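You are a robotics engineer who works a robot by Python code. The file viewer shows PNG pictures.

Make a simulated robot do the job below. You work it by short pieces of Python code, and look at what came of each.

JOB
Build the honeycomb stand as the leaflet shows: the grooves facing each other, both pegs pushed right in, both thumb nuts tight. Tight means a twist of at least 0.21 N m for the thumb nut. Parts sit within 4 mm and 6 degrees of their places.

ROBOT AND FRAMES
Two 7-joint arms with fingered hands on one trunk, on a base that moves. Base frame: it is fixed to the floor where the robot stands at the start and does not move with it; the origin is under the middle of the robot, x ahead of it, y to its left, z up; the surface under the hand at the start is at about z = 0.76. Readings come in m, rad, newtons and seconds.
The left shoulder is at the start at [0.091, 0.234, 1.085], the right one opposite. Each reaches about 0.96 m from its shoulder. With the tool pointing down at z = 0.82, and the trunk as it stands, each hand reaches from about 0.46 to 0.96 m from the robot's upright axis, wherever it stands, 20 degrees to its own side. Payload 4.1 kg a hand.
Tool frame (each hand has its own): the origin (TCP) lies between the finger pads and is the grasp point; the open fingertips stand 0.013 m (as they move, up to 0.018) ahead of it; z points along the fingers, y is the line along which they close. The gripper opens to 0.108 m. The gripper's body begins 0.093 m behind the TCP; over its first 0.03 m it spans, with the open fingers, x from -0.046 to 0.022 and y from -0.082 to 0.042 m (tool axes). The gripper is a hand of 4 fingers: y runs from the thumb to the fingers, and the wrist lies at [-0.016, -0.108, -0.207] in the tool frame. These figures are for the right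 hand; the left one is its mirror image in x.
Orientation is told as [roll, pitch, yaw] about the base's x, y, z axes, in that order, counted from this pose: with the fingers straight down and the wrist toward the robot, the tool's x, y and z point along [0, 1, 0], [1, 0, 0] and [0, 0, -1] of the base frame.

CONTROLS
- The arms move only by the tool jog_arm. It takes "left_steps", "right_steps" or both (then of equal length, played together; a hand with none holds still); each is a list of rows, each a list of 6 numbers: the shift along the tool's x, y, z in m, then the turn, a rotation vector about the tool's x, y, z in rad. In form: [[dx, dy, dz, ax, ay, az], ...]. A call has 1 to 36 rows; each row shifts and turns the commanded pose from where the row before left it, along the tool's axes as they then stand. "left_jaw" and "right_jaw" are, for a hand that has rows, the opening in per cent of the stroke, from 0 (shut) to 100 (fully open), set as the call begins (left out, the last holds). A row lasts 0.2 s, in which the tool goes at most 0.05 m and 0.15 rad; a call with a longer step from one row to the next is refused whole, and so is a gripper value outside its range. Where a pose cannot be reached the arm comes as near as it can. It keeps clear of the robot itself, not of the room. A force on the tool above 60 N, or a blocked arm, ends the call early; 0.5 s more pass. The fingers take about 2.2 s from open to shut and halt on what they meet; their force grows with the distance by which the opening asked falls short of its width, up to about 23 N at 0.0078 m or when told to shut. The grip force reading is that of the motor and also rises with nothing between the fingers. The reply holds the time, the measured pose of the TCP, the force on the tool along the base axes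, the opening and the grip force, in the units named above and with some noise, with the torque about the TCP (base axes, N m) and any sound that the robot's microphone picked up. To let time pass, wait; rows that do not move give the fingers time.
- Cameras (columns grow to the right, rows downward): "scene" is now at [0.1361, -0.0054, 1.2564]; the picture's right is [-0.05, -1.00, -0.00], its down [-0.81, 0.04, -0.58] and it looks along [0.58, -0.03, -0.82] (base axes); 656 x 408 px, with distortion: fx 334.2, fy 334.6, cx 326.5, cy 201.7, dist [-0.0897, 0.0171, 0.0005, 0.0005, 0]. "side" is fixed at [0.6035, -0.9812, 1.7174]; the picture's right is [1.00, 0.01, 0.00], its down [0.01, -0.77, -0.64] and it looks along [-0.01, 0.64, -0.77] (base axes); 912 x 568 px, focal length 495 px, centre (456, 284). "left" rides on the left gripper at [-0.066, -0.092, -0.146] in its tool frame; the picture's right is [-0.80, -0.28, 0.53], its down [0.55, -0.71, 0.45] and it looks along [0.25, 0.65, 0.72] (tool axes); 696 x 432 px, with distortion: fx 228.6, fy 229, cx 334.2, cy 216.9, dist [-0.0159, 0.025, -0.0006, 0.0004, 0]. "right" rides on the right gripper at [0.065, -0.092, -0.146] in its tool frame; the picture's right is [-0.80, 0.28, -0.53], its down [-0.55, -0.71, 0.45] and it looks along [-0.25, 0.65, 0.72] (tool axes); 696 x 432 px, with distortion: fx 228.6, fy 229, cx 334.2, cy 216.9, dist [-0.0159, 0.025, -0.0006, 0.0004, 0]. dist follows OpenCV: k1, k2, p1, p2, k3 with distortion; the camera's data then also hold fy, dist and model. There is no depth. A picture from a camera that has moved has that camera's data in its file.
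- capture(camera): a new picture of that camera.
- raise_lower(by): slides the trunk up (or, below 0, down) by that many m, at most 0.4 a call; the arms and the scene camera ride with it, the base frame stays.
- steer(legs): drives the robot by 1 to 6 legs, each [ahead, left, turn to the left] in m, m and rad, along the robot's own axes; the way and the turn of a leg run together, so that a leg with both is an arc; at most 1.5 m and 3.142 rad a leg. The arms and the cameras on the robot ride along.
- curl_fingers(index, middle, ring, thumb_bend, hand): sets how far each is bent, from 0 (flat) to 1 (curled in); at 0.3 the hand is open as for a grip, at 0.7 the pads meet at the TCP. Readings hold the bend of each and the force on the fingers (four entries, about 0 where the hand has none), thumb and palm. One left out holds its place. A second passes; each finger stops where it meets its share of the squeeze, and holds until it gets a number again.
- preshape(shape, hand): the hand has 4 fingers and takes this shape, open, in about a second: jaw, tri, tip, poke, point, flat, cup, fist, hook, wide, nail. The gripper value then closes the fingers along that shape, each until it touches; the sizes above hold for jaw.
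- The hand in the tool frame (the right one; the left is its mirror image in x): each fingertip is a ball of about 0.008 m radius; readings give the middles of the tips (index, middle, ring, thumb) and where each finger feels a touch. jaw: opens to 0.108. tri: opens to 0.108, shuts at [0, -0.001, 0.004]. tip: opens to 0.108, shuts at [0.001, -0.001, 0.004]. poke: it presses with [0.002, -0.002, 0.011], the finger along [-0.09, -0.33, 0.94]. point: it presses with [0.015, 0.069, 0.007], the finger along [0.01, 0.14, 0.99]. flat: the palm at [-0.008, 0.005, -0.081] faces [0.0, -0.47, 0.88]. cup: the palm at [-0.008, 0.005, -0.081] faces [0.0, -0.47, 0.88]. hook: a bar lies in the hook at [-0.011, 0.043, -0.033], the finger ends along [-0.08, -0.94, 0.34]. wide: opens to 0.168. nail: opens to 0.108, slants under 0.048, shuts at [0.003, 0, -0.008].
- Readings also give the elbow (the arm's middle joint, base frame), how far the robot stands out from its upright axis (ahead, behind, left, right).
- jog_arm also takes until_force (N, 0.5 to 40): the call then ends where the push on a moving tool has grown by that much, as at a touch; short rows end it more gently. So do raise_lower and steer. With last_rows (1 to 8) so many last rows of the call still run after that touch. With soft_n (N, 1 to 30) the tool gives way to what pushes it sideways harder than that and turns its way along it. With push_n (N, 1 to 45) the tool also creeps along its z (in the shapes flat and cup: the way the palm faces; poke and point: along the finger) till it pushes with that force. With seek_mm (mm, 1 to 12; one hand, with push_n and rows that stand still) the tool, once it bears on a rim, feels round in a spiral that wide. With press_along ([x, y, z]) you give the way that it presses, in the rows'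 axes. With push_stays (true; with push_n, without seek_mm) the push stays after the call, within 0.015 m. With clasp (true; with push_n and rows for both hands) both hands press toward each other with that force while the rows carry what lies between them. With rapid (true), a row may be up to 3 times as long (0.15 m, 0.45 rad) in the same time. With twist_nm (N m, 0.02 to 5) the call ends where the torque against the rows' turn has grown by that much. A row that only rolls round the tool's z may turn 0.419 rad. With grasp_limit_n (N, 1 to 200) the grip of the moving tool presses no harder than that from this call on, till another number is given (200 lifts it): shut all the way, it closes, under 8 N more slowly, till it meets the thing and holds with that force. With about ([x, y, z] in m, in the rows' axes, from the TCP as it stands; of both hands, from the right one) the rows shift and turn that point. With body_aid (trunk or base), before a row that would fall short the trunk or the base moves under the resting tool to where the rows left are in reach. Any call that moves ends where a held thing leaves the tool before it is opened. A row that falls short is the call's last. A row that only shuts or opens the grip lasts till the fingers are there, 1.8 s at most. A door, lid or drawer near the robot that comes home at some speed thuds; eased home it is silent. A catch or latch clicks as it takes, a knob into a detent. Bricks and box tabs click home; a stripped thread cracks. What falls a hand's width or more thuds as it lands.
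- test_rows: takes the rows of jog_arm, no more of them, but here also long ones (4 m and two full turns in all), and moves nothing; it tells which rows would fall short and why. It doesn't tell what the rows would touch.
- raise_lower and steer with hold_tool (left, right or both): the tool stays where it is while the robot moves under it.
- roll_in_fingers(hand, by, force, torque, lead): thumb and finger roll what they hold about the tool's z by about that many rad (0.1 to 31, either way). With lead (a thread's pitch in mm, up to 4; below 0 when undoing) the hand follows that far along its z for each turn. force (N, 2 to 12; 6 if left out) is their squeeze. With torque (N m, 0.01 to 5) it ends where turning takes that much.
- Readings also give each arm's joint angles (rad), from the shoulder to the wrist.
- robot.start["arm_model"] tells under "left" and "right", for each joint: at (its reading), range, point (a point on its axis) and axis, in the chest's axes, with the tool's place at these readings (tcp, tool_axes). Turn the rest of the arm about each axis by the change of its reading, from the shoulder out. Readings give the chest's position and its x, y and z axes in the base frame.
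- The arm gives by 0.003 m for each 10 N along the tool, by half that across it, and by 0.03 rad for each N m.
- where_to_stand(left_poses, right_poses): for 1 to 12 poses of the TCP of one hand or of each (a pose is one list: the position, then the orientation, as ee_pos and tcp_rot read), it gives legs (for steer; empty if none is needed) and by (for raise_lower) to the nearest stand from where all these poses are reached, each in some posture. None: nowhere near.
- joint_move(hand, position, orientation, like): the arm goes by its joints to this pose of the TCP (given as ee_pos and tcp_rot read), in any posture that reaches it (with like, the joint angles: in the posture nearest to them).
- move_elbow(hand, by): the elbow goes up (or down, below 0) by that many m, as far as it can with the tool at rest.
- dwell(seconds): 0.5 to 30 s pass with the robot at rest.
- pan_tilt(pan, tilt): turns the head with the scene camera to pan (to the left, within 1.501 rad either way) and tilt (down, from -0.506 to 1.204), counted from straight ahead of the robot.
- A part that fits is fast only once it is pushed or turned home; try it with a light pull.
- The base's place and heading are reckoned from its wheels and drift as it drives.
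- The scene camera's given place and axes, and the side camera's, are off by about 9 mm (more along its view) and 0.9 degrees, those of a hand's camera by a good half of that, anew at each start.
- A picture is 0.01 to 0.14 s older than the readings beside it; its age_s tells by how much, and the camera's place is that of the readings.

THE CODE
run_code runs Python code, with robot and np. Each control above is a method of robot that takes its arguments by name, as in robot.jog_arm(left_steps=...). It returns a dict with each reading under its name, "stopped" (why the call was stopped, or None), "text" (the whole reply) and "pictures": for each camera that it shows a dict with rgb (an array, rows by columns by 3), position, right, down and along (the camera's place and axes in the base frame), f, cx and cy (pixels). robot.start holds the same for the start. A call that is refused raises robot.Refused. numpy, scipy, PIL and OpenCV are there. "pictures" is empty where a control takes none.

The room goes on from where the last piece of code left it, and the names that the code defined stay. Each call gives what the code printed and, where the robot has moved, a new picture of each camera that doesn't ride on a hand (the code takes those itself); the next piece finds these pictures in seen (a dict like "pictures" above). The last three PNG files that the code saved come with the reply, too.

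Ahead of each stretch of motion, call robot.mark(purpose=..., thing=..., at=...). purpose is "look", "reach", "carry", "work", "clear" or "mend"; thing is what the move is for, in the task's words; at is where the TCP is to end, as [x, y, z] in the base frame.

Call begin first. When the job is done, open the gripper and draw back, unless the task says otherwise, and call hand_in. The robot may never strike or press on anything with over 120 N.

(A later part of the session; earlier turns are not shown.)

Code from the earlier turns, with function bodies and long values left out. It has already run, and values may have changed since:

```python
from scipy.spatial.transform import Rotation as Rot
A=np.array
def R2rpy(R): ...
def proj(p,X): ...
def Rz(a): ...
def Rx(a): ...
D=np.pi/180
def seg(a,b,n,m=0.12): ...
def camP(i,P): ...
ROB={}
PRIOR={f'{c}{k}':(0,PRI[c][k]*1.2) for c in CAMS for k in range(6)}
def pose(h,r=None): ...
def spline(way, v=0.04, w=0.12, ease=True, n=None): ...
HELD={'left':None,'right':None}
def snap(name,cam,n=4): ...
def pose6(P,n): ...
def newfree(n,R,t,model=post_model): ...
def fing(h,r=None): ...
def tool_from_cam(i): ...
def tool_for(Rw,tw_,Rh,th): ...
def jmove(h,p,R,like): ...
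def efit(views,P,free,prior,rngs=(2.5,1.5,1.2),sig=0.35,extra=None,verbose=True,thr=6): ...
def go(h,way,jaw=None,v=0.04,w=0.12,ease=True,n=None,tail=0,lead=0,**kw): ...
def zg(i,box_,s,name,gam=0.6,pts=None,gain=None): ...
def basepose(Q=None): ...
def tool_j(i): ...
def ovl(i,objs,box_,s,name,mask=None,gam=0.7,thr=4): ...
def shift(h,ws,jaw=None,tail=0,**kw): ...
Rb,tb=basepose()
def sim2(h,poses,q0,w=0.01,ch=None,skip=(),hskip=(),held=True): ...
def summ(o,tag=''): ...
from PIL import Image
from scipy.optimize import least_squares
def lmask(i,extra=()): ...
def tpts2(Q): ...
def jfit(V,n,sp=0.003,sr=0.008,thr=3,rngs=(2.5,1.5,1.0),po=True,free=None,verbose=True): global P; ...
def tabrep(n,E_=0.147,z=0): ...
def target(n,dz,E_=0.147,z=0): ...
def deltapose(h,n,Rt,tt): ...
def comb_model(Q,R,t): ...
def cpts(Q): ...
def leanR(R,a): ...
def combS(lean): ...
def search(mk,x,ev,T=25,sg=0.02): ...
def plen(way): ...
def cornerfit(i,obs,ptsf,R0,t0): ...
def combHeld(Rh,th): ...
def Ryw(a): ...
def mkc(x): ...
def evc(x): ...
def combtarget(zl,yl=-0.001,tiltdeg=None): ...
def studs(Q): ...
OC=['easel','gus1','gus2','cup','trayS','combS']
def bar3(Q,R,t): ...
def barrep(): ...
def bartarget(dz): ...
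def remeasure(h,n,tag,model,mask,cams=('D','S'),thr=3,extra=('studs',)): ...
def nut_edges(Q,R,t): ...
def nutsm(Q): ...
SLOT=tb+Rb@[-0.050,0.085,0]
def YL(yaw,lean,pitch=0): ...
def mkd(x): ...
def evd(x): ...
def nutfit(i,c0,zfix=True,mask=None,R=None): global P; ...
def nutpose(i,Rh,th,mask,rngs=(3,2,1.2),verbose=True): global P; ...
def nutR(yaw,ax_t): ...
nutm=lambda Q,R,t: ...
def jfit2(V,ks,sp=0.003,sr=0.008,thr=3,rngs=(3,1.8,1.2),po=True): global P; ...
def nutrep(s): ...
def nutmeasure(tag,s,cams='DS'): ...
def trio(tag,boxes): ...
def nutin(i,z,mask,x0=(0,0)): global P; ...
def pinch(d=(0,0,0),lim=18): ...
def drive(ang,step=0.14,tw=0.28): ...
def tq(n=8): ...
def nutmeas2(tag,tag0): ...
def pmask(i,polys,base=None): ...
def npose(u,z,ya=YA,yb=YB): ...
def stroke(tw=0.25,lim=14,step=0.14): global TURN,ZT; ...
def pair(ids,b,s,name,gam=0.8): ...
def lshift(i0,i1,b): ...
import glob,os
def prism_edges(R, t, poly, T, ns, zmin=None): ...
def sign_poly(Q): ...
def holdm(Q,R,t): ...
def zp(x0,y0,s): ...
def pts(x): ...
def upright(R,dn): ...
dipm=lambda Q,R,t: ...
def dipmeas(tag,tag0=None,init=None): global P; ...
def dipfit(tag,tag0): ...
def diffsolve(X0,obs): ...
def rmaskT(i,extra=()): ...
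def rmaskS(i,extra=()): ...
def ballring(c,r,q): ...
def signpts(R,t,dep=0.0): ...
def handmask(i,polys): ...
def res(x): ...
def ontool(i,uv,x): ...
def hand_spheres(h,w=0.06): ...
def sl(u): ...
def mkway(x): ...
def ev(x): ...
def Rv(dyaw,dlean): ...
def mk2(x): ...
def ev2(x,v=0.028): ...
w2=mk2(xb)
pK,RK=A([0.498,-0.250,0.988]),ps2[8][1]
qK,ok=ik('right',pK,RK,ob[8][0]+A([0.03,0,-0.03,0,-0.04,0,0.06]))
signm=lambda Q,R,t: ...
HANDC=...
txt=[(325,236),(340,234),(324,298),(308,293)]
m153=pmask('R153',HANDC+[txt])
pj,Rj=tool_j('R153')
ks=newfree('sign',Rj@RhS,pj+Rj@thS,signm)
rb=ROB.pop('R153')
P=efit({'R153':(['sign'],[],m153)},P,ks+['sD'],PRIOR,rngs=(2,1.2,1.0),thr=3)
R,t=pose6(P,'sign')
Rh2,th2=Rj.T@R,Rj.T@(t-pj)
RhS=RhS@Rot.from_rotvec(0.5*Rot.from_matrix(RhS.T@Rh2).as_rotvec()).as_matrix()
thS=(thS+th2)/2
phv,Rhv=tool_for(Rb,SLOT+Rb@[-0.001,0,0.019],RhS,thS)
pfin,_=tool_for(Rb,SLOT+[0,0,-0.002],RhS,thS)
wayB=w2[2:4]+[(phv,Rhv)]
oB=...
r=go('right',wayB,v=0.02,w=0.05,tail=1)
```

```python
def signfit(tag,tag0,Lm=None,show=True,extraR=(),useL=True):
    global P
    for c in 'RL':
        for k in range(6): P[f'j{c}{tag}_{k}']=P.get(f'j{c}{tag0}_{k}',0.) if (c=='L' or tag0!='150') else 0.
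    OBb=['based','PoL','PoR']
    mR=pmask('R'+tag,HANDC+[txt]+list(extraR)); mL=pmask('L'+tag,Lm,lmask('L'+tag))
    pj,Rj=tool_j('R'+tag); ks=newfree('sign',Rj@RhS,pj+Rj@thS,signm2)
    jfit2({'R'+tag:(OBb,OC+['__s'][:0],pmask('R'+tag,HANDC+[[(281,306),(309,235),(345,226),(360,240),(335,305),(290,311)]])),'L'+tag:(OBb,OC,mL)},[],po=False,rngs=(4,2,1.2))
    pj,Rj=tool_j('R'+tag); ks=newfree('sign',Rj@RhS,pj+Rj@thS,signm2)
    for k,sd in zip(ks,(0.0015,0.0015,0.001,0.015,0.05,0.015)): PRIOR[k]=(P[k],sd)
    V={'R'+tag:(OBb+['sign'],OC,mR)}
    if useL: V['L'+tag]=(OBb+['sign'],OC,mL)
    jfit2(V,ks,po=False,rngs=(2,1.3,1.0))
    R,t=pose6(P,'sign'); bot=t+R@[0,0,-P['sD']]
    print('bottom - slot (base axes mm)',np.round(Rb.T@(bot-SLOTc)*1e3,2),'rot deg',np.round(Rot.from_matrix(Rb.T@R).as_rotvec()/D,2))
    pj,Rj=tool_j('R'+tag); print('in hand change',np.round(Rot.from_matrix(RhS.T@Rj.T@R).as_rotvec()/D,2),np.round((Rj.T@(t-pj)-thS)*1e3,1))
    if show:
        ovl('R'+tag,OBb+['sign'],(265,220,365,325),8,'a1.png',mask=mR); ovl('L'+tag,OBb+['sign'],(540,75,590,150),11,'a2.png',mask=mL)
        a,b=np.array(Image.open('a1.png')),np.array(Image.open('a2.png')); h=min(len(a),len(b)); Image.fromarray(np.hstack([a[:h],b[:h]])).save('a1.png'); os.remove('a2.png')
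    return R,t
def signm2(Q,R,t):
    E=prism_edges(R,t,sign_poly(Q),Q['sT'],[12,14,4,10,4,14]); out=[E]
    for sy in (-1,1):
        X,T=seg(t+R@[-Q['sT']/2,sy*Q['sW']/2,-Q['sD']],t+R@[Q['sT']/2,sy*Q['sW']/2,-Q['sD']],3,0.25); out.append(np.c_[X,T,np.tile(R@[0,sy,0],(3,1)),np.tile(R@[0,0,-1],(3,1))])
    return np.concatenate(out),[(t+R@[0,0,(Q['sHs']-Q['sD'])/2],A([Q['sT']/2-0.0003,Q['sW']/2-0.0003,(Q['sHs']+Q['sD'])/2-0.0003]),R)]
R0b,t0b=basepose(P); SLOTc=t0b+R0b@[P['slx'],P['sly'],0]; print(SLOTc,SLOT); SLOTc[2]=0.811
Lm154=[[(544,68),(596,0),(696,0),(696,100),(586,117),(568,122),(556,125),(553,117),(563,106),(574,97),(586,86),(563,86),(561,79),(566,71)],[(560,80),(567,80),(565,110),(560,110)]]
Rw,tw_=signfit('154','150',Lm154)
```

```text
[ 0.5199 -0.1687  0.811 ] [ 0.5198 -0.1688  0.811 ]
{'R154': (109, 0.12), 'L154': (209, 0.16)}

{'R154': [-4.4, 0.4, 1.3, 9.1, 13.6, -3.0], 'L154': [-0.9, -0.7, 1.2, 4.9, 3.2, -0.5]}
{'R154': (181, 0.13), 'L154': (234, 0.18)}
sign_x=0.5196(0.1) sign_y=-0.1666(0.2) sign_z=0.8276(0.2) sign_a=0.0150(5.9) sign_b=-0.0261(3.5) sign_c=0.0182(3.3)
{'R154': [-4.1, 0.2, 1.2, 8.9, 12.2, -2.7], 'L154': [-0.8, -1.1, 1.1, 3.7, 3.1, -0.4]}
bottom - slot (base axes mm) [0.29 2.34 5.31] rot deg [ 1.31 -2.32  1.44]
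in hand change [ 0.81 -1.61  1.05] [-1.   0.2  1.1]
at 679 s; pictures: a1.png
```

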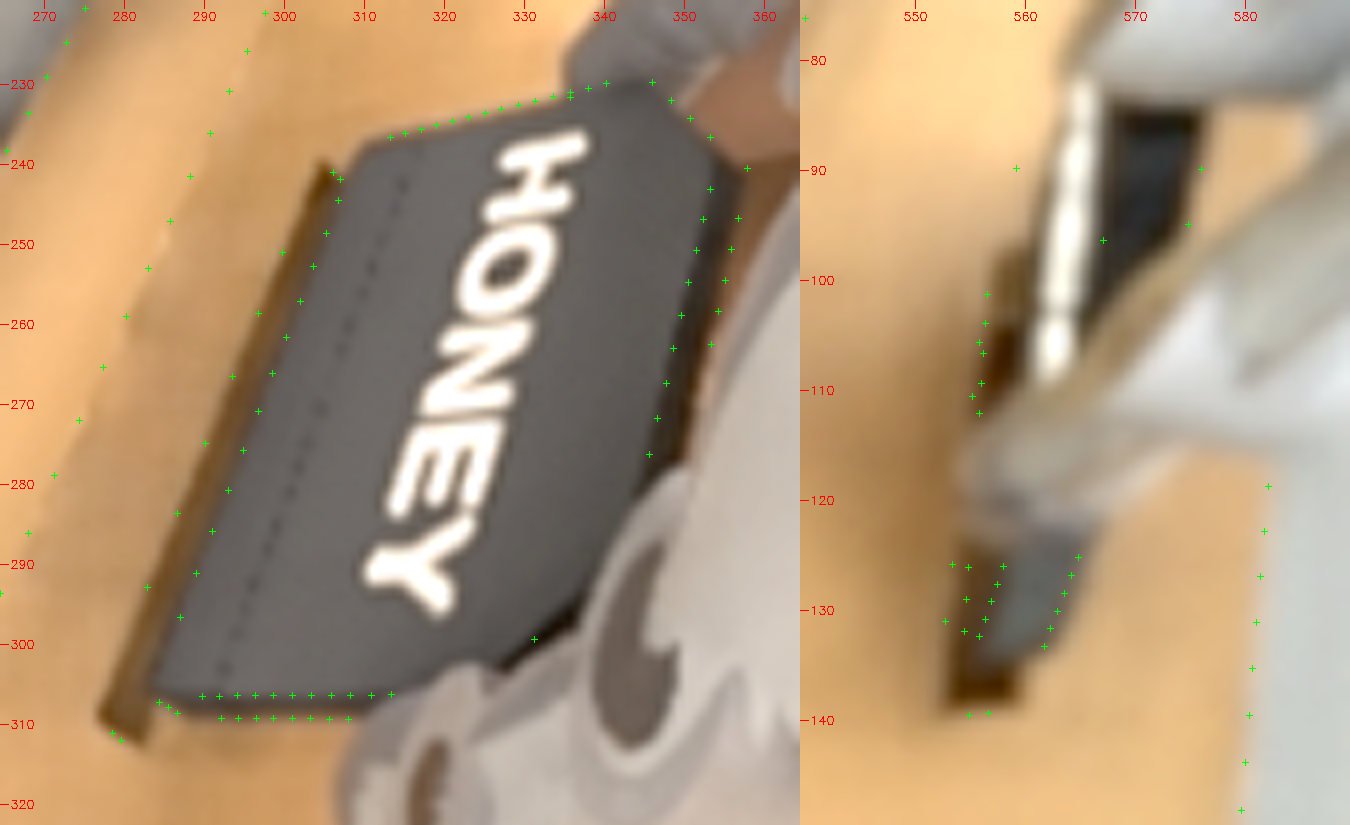

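```python
def signmove(Rw,tw_,tag,dz,g=1.0,gr=0.9,off=(0,0)):
    p,R=pose('right'); pj,Rj=tool_j('R'+tag); bot=tw_+Rw@[0,0,-P['sD']]; bT=Rj.T@(bot-pj)
    dR=Rot.from_rotvec(Rot.from_matrix(Rb@Rw.T).as_rotvec()*gr).as_matrix(); d=(SLOTc+Rb@[off[0],off[1],0]-bot)*g; d[2]=dz
    R1=dR@R; return p+R@bT+d-R1@bT,R1
p1,R1=signmove(Rw,tw_,'154',-0.003,g=0.9)
pj,Rj=tool_j('R154'); RhS,thS=Rj.T@Rw,Rj.T@(tw_-pj)
r=go('right',[(p1,R1)],v=0.003,w=0.025,tail=1)
for c,n in zip('RL',('right','left')): snap(c+'155',n,8)
Lm155=[[(540,70),(596,0),(696,0),(696,100),(586,119),(568,124),(554,127),(551,118),(561,106),(572,97),(584,88),(560,88),(558,79),(562,73)],[(556,80),(565,80),(563,112),(556,112)]]
Rw,tw_=signfit('155','154',Lm155)
```

```text
go right 5 rows; stopped None err [ 0.4 -1.8  0.1] [-0.  -0.   0.1] F [0.1, -0.5, -0.4] w 0.0698 q [1.103, 0.52, -2.155, 1.731, -0.431, -0.517, 1.255] elb [0.4962, -0.5373, 1.2657]  clr (0.044, 'easel')
{'R155': (112, 0.14), 'L155': (208, 0.14)}

{'R155': [-5.7, -0.6, 2.4, 8.0, 14.0, -5.2], 'L155': [-0.7, -0.5, 1.4, 4.9, 3.1, -1.1]}
{'R155': (190, 0.14), 'L155': (221, 0.15)}
sign_x=0.5178(0.2) sign_y=-0.1710(0.2) sign_z=0.8248(0.2) sign_a=-0.0241(6.2) sign_b=0.0393(3.3) sign_c=-0.0266(3.9)
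{'R155': [-5.8, -0.5, 2.6, 8.1, 14.2, -5.4], 'L155': [-0.7, -0.4, 1.4, 5.0, 3.1, -1.1]}
bottom - slot (base axes mm) [-2.67 -2.37  2.51] rot deg [-0.94  1.88 -1.35]
in hand change [-1.24  2.35 -1.53] [ 2.  -1.5 -1.3]
at 680 s; pictures: scene, side, a1.png
```

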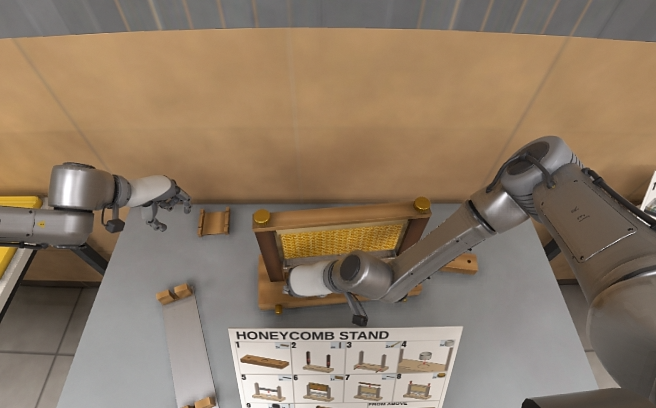

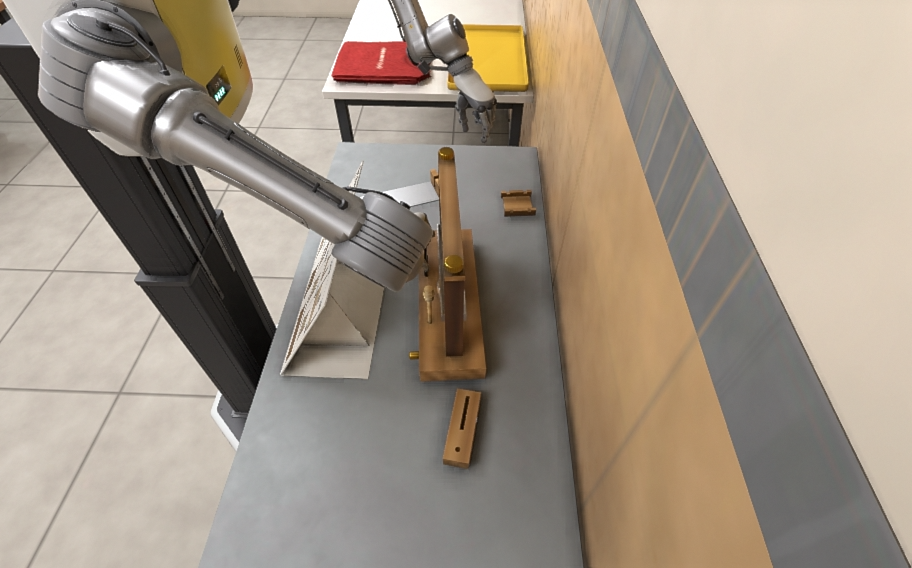

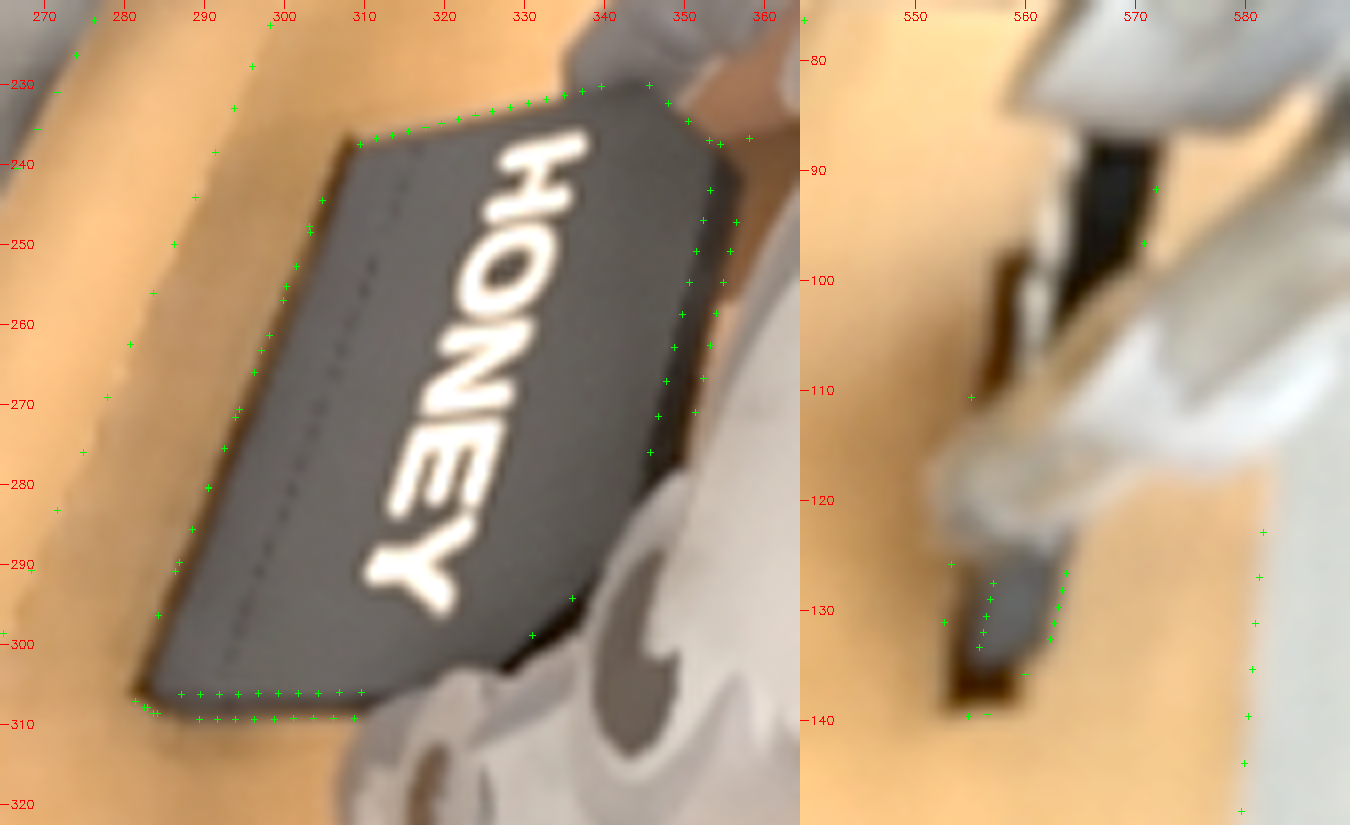

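```python
pair(['R154','R155'],(272,228,322,318),10,'a1.png',gam=0.55)
pair(['L154','L155'],(546,118,572,144),26,'a2.png',gam=0.55)
```

```text
at 680 s; pictures: a1.png, a2.png
```

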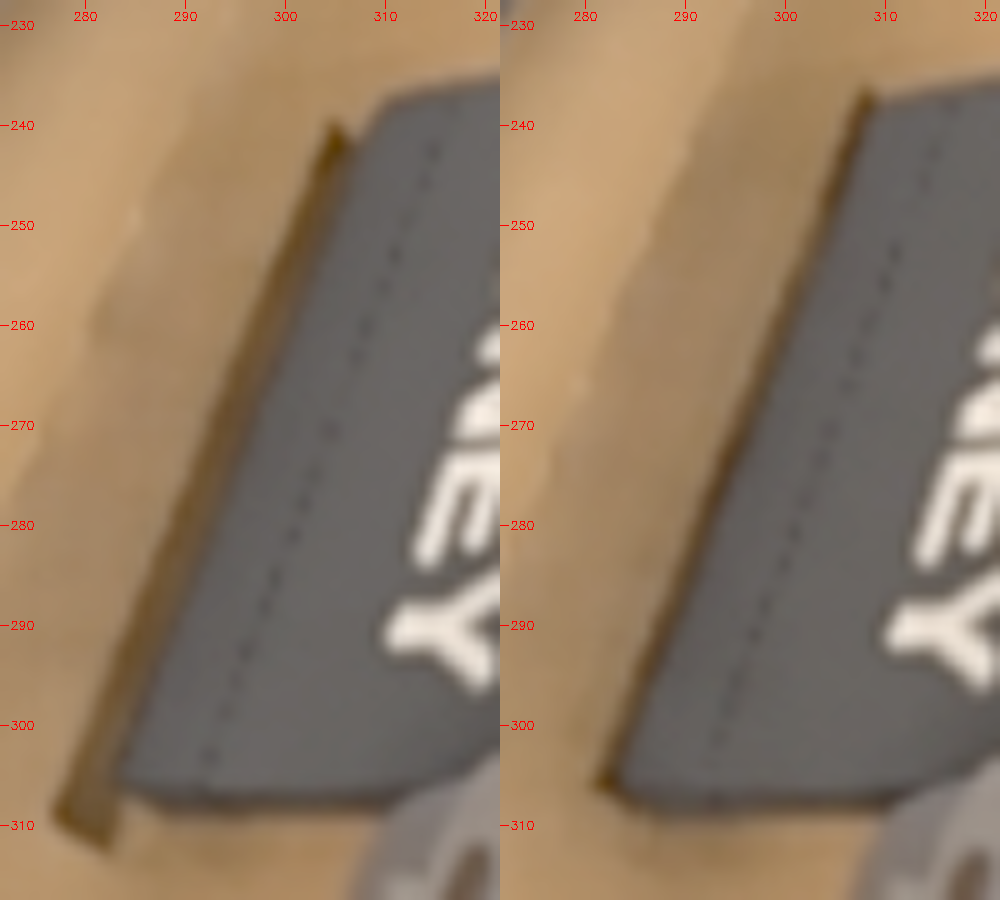

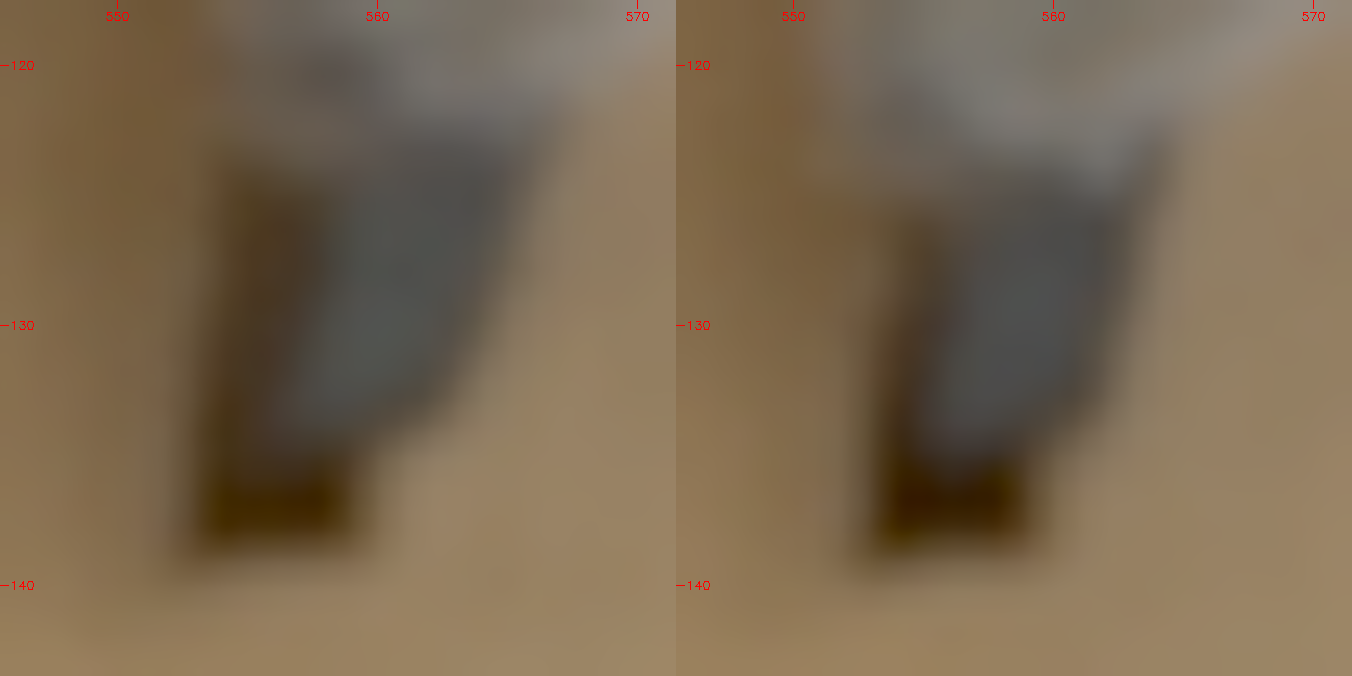

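```python
def relsolve(tag,slR,sgR,slL,sgL,roll=0.0):
    qR,qL=camP('R'+tag,P),camP('L'+tag,P); sw,st_=0.0722,0.0071
    sl_=lambda sx,sy:SLOTc+Rb@[sx*st_/2,sy*sw/2,0]
    def res(x):
        R=Rb@Rz(x[3])@Rx(x[4]); b=SLOTc+Rb@x[:3]; sg_=lambda sx,sy:b+R@[sx*0.0056/2,sy*0.0698/2,0]; r=[]
        for k,(sx,sy) in enumerate(((-1,1),(-1,-1))): r+=list(((proj(qR,sg_(sx,sy))-proj(qR,sl_(sx,sy)))[0]-(A(sgR[k])-A(slR[k])))/0.3)
        r+=list(((proj(qL,sg_(0,1))-proj(qL,sl_(0,1)))[0]-(np.mean(sgL,0)-np.mean(slL,0)))/A([0.3,0.5])); r.append((x[4]-roll)/0.01)
        return A(r)
    s=least_squares(res,[0,0,0.003,0,0],x_scale=0.001); sd=np.sqrt(np.diag(np.linalg.inv(s.jac.T@s.jac)))
    print(tag,'xyz mm',np.round(s.x[:3]*1e3,2),'yaw,roll deg',np.round(s.x[3:]/D,2),'sd',np.round(sd*1e3,2),'res',np.round(s.fun,1)); return s.x
sgR=[(310,237.3),(283.2,306)]; slL=[(552.5,139.2),(559.5,138.4)]
relsolve('154',[(304.8,239.3),(276.4,309.2)],sgR,slL,[(555.7,136.0),(562.6,134.3)],roll=0.01)
x5=relsolve('155',[(308.1,235.8),(280.6,306.2)],sgR,slL,[(554.3,136.3),(561.6,134.3)])
```

```text
154 xyz mm [-1.09  1.55  6.85] yaw,roll deg [0.85 0.78] sd [0.34 0.28 0.45 9.02 8.45] res [-0.5 -0.1  0.2 -0.3 -0.4 -0.9  0.4]
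155 xyz mm [-1.13 -1.39  3.81] yaw,roll deg [-0.39 -0.13] sd [0.33 0.27 0.47 8.71 8.51] res [-0.2 -0.7 -0.1  0.2 -0.5 -0.6 -0.2]
at 680 s; pictures: none, as the robot has not moved
```

```python
p0=pose('right')[0]; d=Rb@A([0.001,0.0011,0])
r=shift('right',[d+[0,0,-0.001],[0,0,-0.001],[0,0,-0.0015],[0,0,-0.002]]+[[0,0,-0.0025]]*4,until_force=1.3); fing('right')
for c,n in zip('RL',('right','left')): snap(c+'156',n,8)
trio('156',[('L',(535,70,595,150),7),('R',(265,220,365,325),6)])
```

```text
shift right moved [ 0.   2.7 -3.2] stopped stopped in row 5 (right hand): the force on the tool changed by as much as was asked; the commanded pose now lies on the row's line, as far along as the tool got F [-0.4, 0.1, -0.8] T [-0.03, -0.02, 0.01] w 0.0701 
   tips [[0.0, 0.0388, 0.0055], [-0.0089, -0.0027, -0.0607], [-0.0266, -0.0059, -0.0685], [-0.0042, -0.0421, 0.0028]] 
   touch [[0.0006, 0.0342, 0.0041], None, None, [-0.0038, -0.0361, 0.0038]] ff [3.5, 0.0, 0.0, 0.1, 3.4, 0.0] w 0.0701 g 4.5 F [-0.4, 0.1, -0.8] T [-0.03, -0.02, 0.01]
at 682 s; pictures: scene, side, a.png, b.png
```

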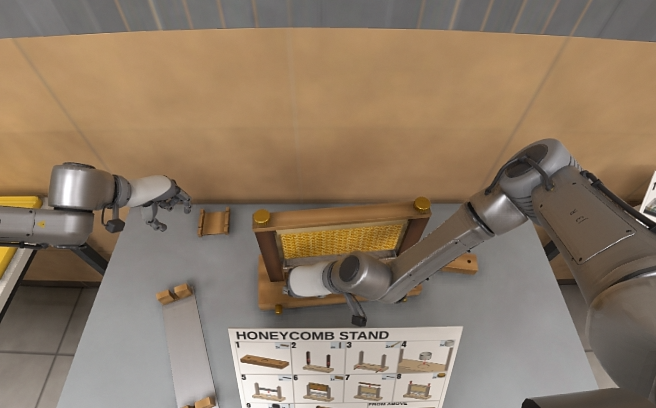

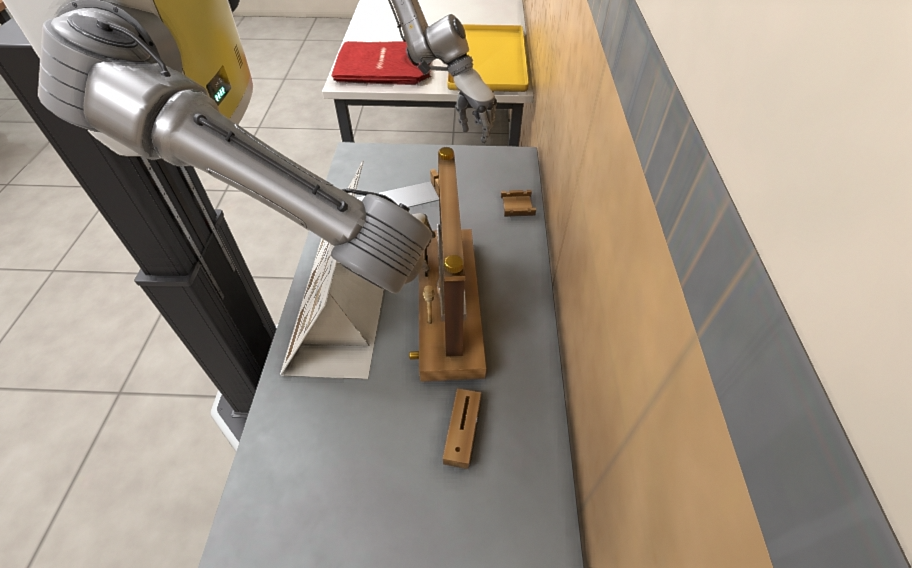

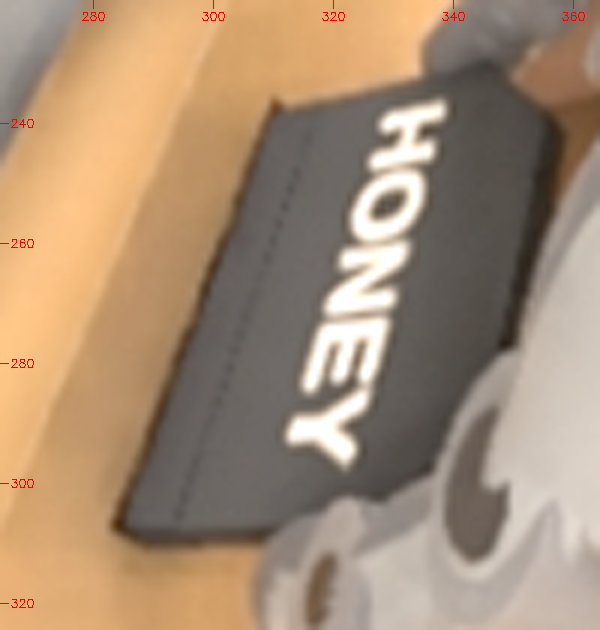

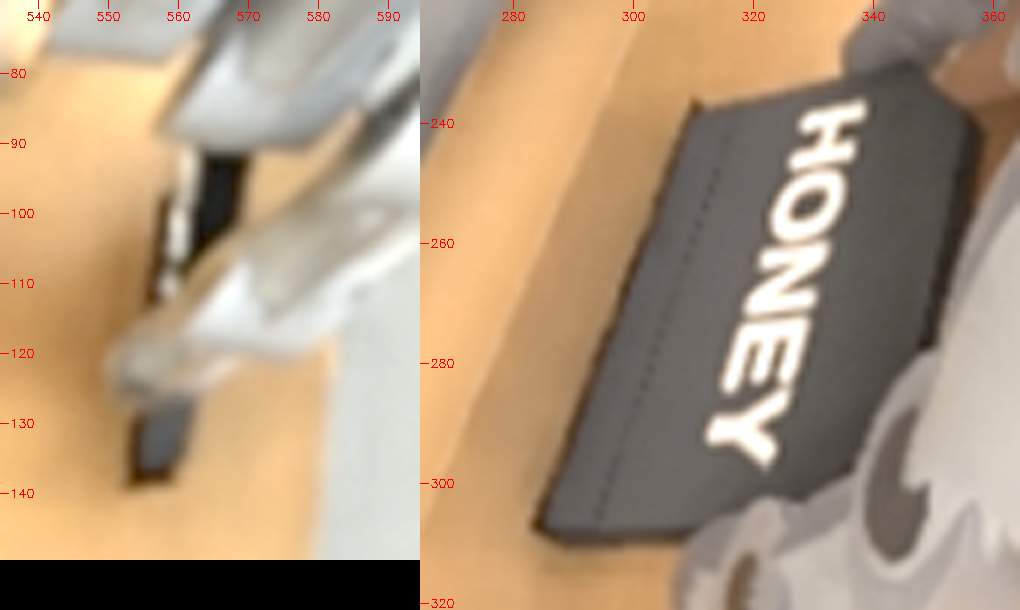

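```python
snap('R156','right',16); snap('L156','left',16)
zg('R156',(300,228,324,250),26,'a1.png',gam=0.6); zg('R156',(276,294,300,316),26,'a2.png',gam=0.6)
Image.fromarray(np.hstack([np.array(Image.open('a1.png')),np.array(Image.open('a2.png'))])).save('a1.png')
pair(['L155','L156'],(546,118,572,144),26,'a2.png',gam=0.55)
pair(['L155','L156'],(548,84,578,116),22,'a3.png',gam=0.55)
```

```text
at 682 s; pictures: a1.png, a2.png, a3.png
```

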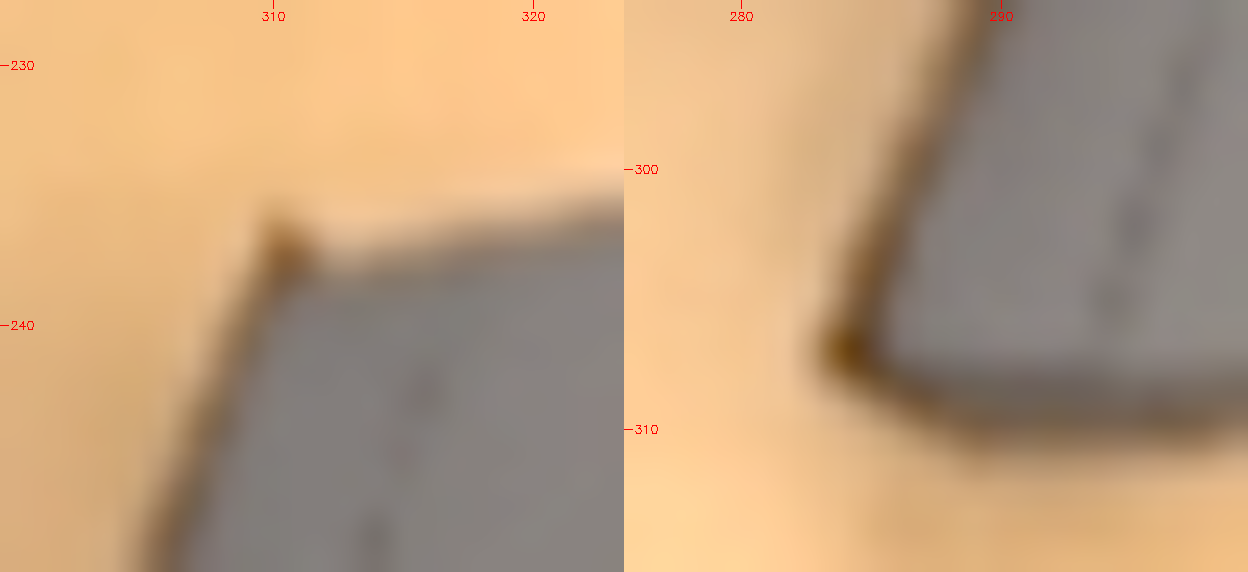

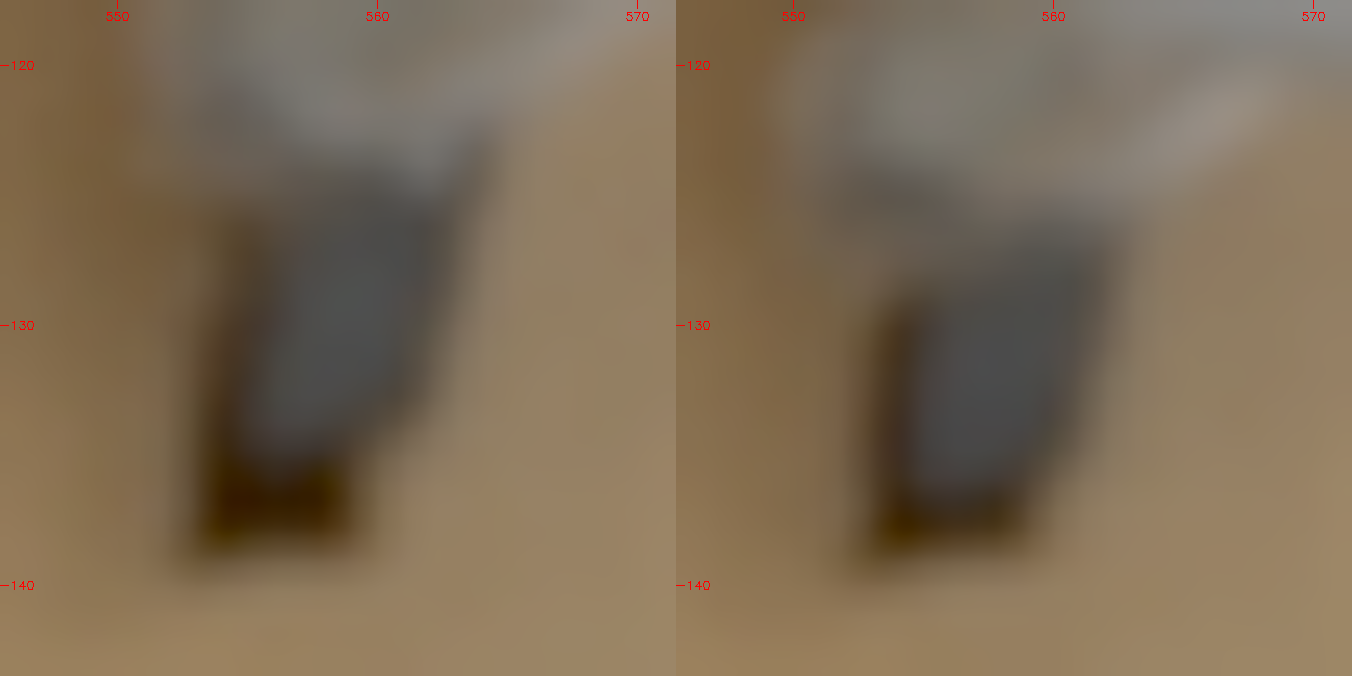

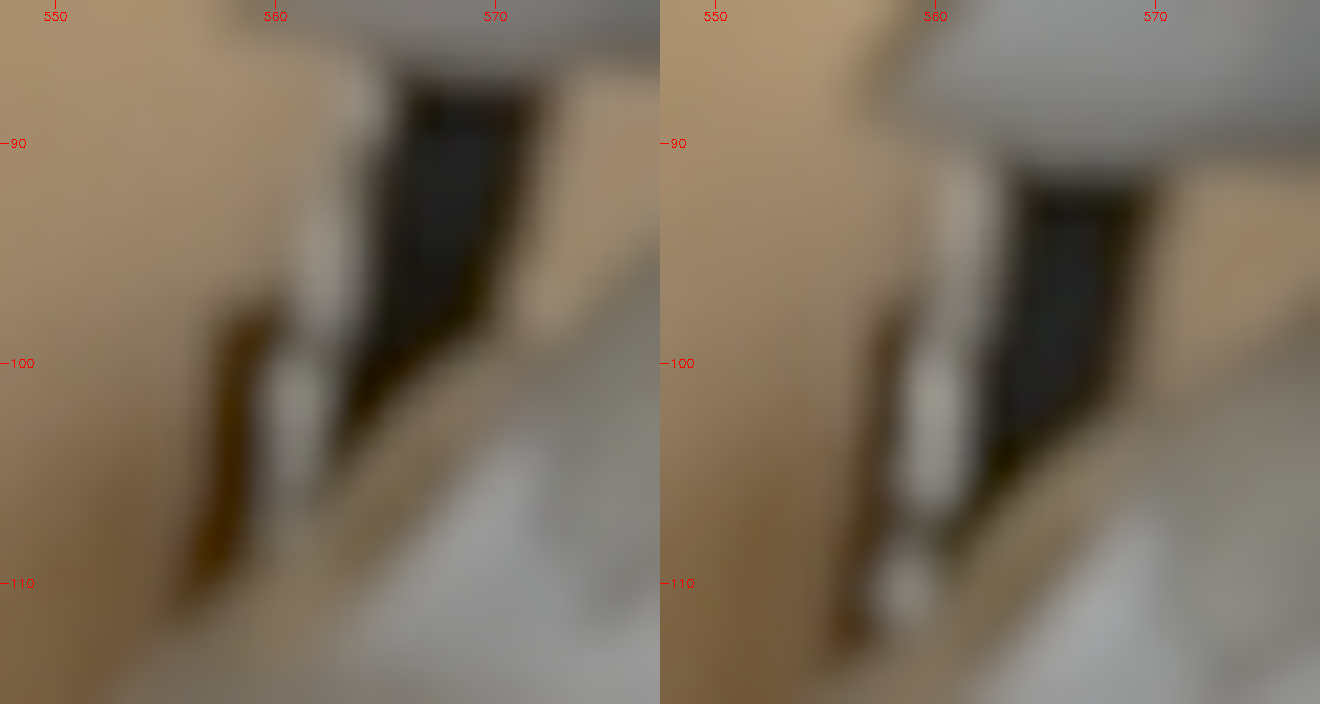

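```python
for c in 'RL':
    for k in range(6): P[f'j{c}156_{k}']=P[f'j{c}155_{k}']
x6=relsolve('156',[(310.2,235.4),(282.6,307.3)],[(311,238.3),(285.2,307.3)],slL,[(553.9,137.5),(560.3,136)])
print(tool_from_cam('R155')[0],tool_from_cam('R156')[0],pose('right')[0],p0)
```

```text
156 xyz mm [-0.37 -1.41  2.19] yaw,roll deg [-0.26 -0.85] sd [0.34 0.27 0.46 8.86 8.4 ] res [-0.  -2.6 -0.7  1.2 -1.4 -1.1 -1.5]
[ 0.5185 -0.1706  0.8567] [ 0.5178 -0.1695  0.8515] [ 0.5183 -0.1667  0.8522] [ 0.5183 -0.1694  0.8554]
at 682 s; pictures: none, as the robot has not moved
```

```python
d=Rb@A([0.0004,0.0013,0])
r=shift('right',[d,[0,0,-0.001],[0,0,-0.001],[0,0,-0.0015],[0,0,-0.002]]+[[0,0,-0.0025]]*4,until_force=1.3); fing('right'); print(r['right_ee_pos'])
for c,n in zip('RL',('right','left')): snap(c+'157',n,12)
trio('157',[('L',(535,70,595,150),7),('R',(265,220,365,325),6)])
```

```text
shift right moved [  0.5   1.2 -13.5] stopped stopped in row 9 (right hand): the force on the tool changed by as much as was asked; the commanded pose now lies on the row's line, as far along as the tool got F [-0.1, 0.2, 0.4] T [-0.02, 0.02, -0.03] w 0.0674 
   tips [[0.0013, 0.0391, 0.0054], [-0.0089, -0.0027, -0.0607], [-0.0266, -0.0059, -0.0685], [-0.0045, -0.041, 0.0029]] 
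   touch [[0.0019, 0.034, 0.0052], None, None, [-0.0042, -0.0359, 0.0029]] ff [4.0, 0.1, 0.1, 0.1, 4.0, 0.0] w 0.0674 g 4.5 F [-0.1, 0.2, 0.4] T [-0.02, 0.02, -0.03]
[0.5188, -0.1655, 0.8387]
at 684 s; pictures: scene, side, a.png, b.png
```

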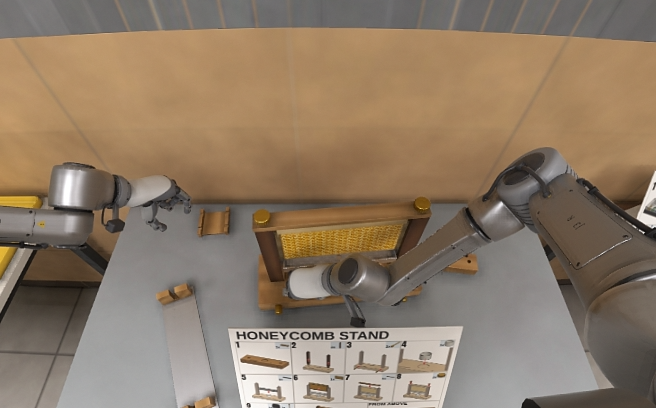

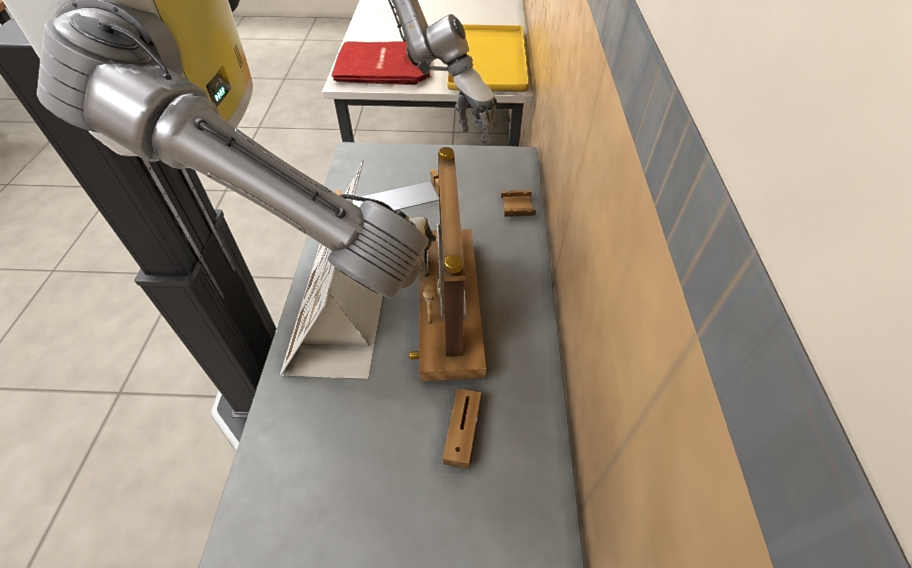

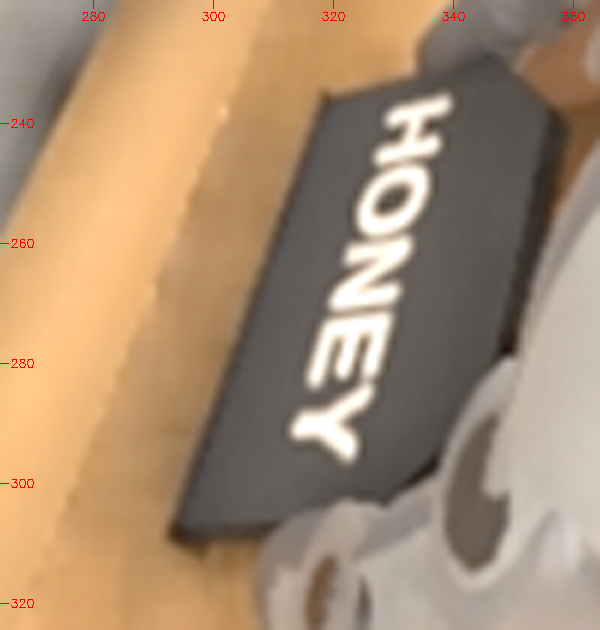

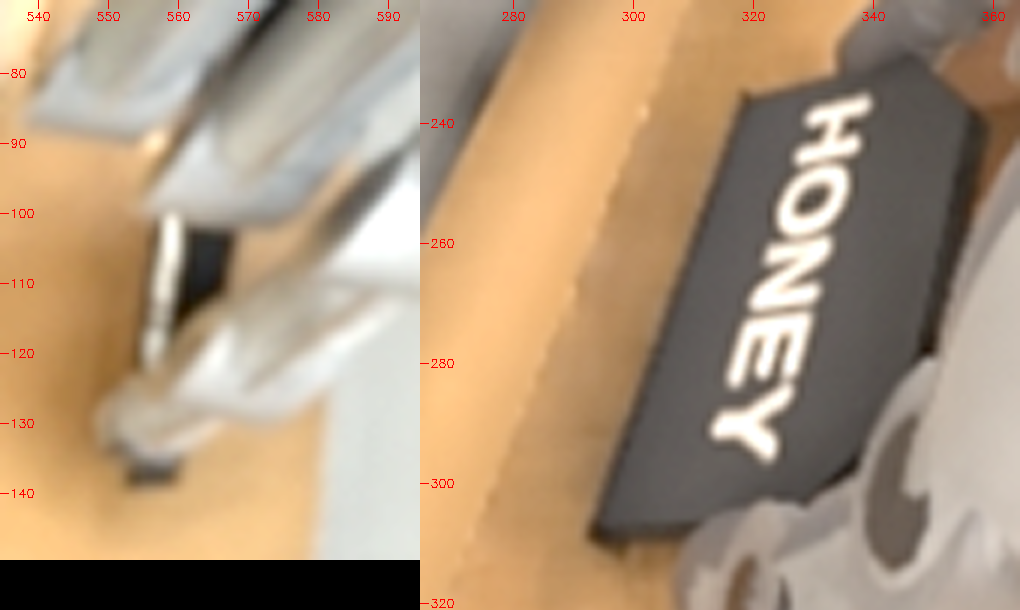

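```python
def signstand(tag,tag0,Lm,Rm,fixz=True):
    global P
    for c in 'RL':
        for k in range(6): P[f'j{c}{tag}_{k}']=P.get(f'j{c}{tag0}_{k}',0.)
    OBb=['based','PoL','PoR']
    ks=newfree('sign',Rb,SLOTc+[0,0,0.0],lambda Q,R,t:(prism_edges(R,t,[(-Q['sW']/2,0.002),(Q['sW']/2,0.002)]+sign_poly(Q)[2:],Q['sT'],[0,12,5,14,5,12]),[]))
    for k,sd in zip(ks,(0.0006,0.001,0.002,0.005,0.08,0.012)): PRIOR[k]=(P[k],sd)
    V={}
    if Rm is not None: V['R'+tag]=(OBb+['sign'],OC,pmask('R'+tag,Rm))
    V['L'+tag]=(OBb+['sign'],OC,pmask('L'+tag,Lm,lmask('L'+tag)))
    jfit2(V,ks,po=False,rngs=(2.5,1.5,1.0))
    R,t=pose6(P,'sign'); print('origin - slot',np.round(Rb.T@(t-SLOTc)*1e3,2),'rot deg',np.round(Rot.from_matrix(Rb.T@R).as_rotvec()/D,2)); return V
Lm157=[[(536,82),(596,0),(696,0),(696,110),(586,130),(568,132),(558,137),(548,135),(548,126),(558,119),(568,109),(582,103),(555,103),(553,96),(556,91)],[(556,99),(561,99),(559,122),(554,122)]]
txt7=[(327,235),(342,233),(326,298),(310,293)]
V=signstand('157','156',Lm157,HANDC+[txt7,[(290,308),(318,232),(322,235),(298,313)]])
ovl('R157',['sign','based'],(275,220,365,325),8,'a1.png',mask=V['R157'][2]); ovl('L157',['sign','based'],(540,85,590,150),12,'a2.png',mask=V['L157'][2])
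```

```text
{'R157': (140, 0.13), 'L157': (202, 0.15)}
sign_x=0.5199(0.5) sign_y=-0.1690(0.4) sign_z=0.8126(0.3) sign_a=-0.0030(4.8) sign_b=0.0120(10.4) sign_c=0.0262(7.3)
{'R157': [-5.1, 0.7, 2.0, 11.0, 16.1, -5.2], 'L157': [-0.9, -1.3, 1.3, 3.1, 3.3, 0.1]}
origin - slot [-0.06 -0.37  1.59] rot deg [-0.13  0.7   1.5 ]
at 684 s; pictures: a1.png, a2.png
```

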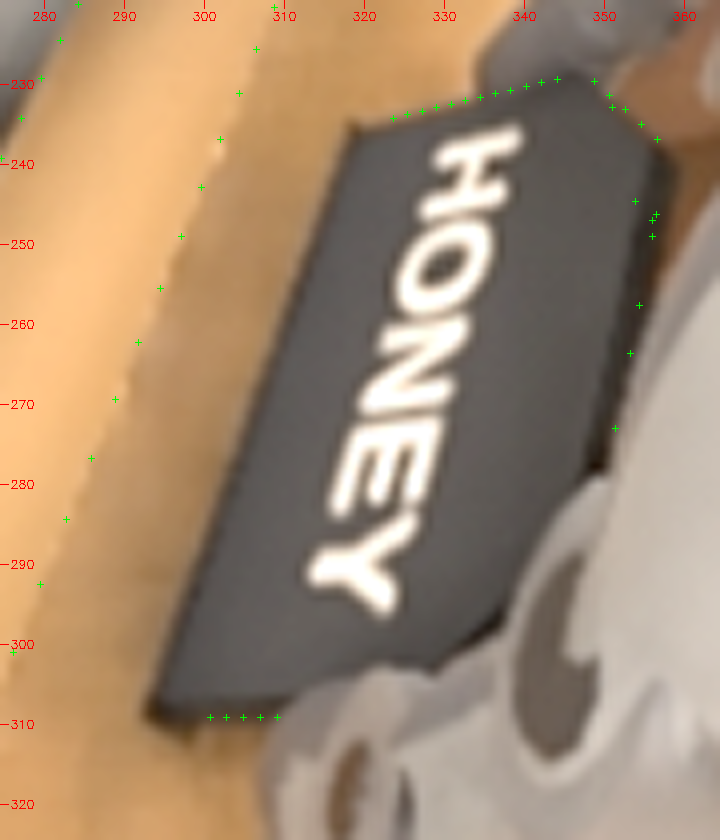

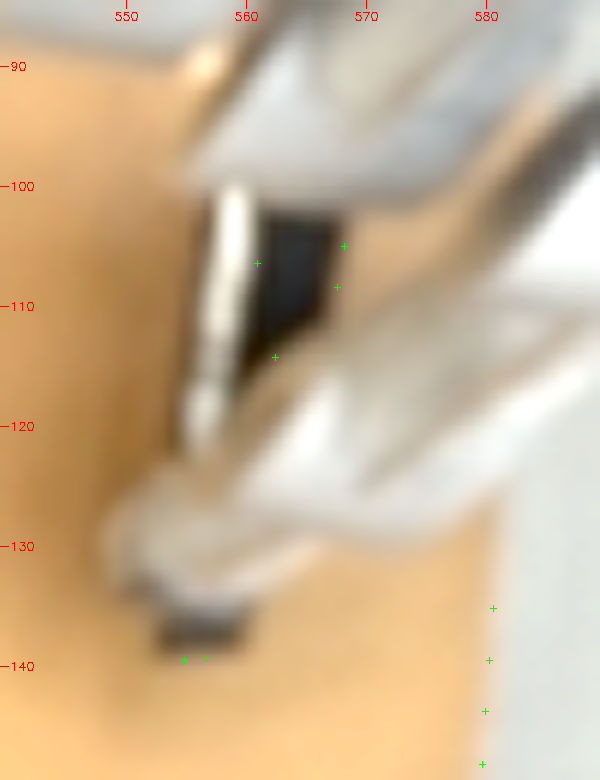

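```python
r=shift('right',[[0,0,-0.0008],[0,0,-0.0007]],tail=3); fing('right'); print(r['right_ee_pos'])
for c,n in zip('RL',('right','left')): snap(c+'158',n,12)
pair(['R157','R158'],(280,220,365,320),8,'a1.png',gam=0.6); pair(['L157','L158'],(540,85,590,150),10,'a2.png',gam=0.6)
```

```text
shift right moved [-0.1 -0.3  0.2] stopped None F [0.03, -0.02, -0.02] T [0.02, -0.02, 0.03] w 0.0673 
   tips [[0.0013, 0.0391, 0.0054], [-0.0089, -0.0027, -0.0607], [-0.0266, -0.0059, -0.0685], [-0.0045, -0.041, 0.0029]] 
   touch [[0.0014, 0.0337, 0.0049], None, None, [-0.0039, -0.0357, 0.0033]] ff [3.8, 0.1, 0.1, 0.0, 3.8, 0.0] w 0.0673 g 5.0 F [0.03, -0.02, -0.02] T [0.02, -0.02, 0.03]
[0.5187, -0.1658, 0.8389]
at 686 s; pictures: scene, side, a1.png, a2.png
```

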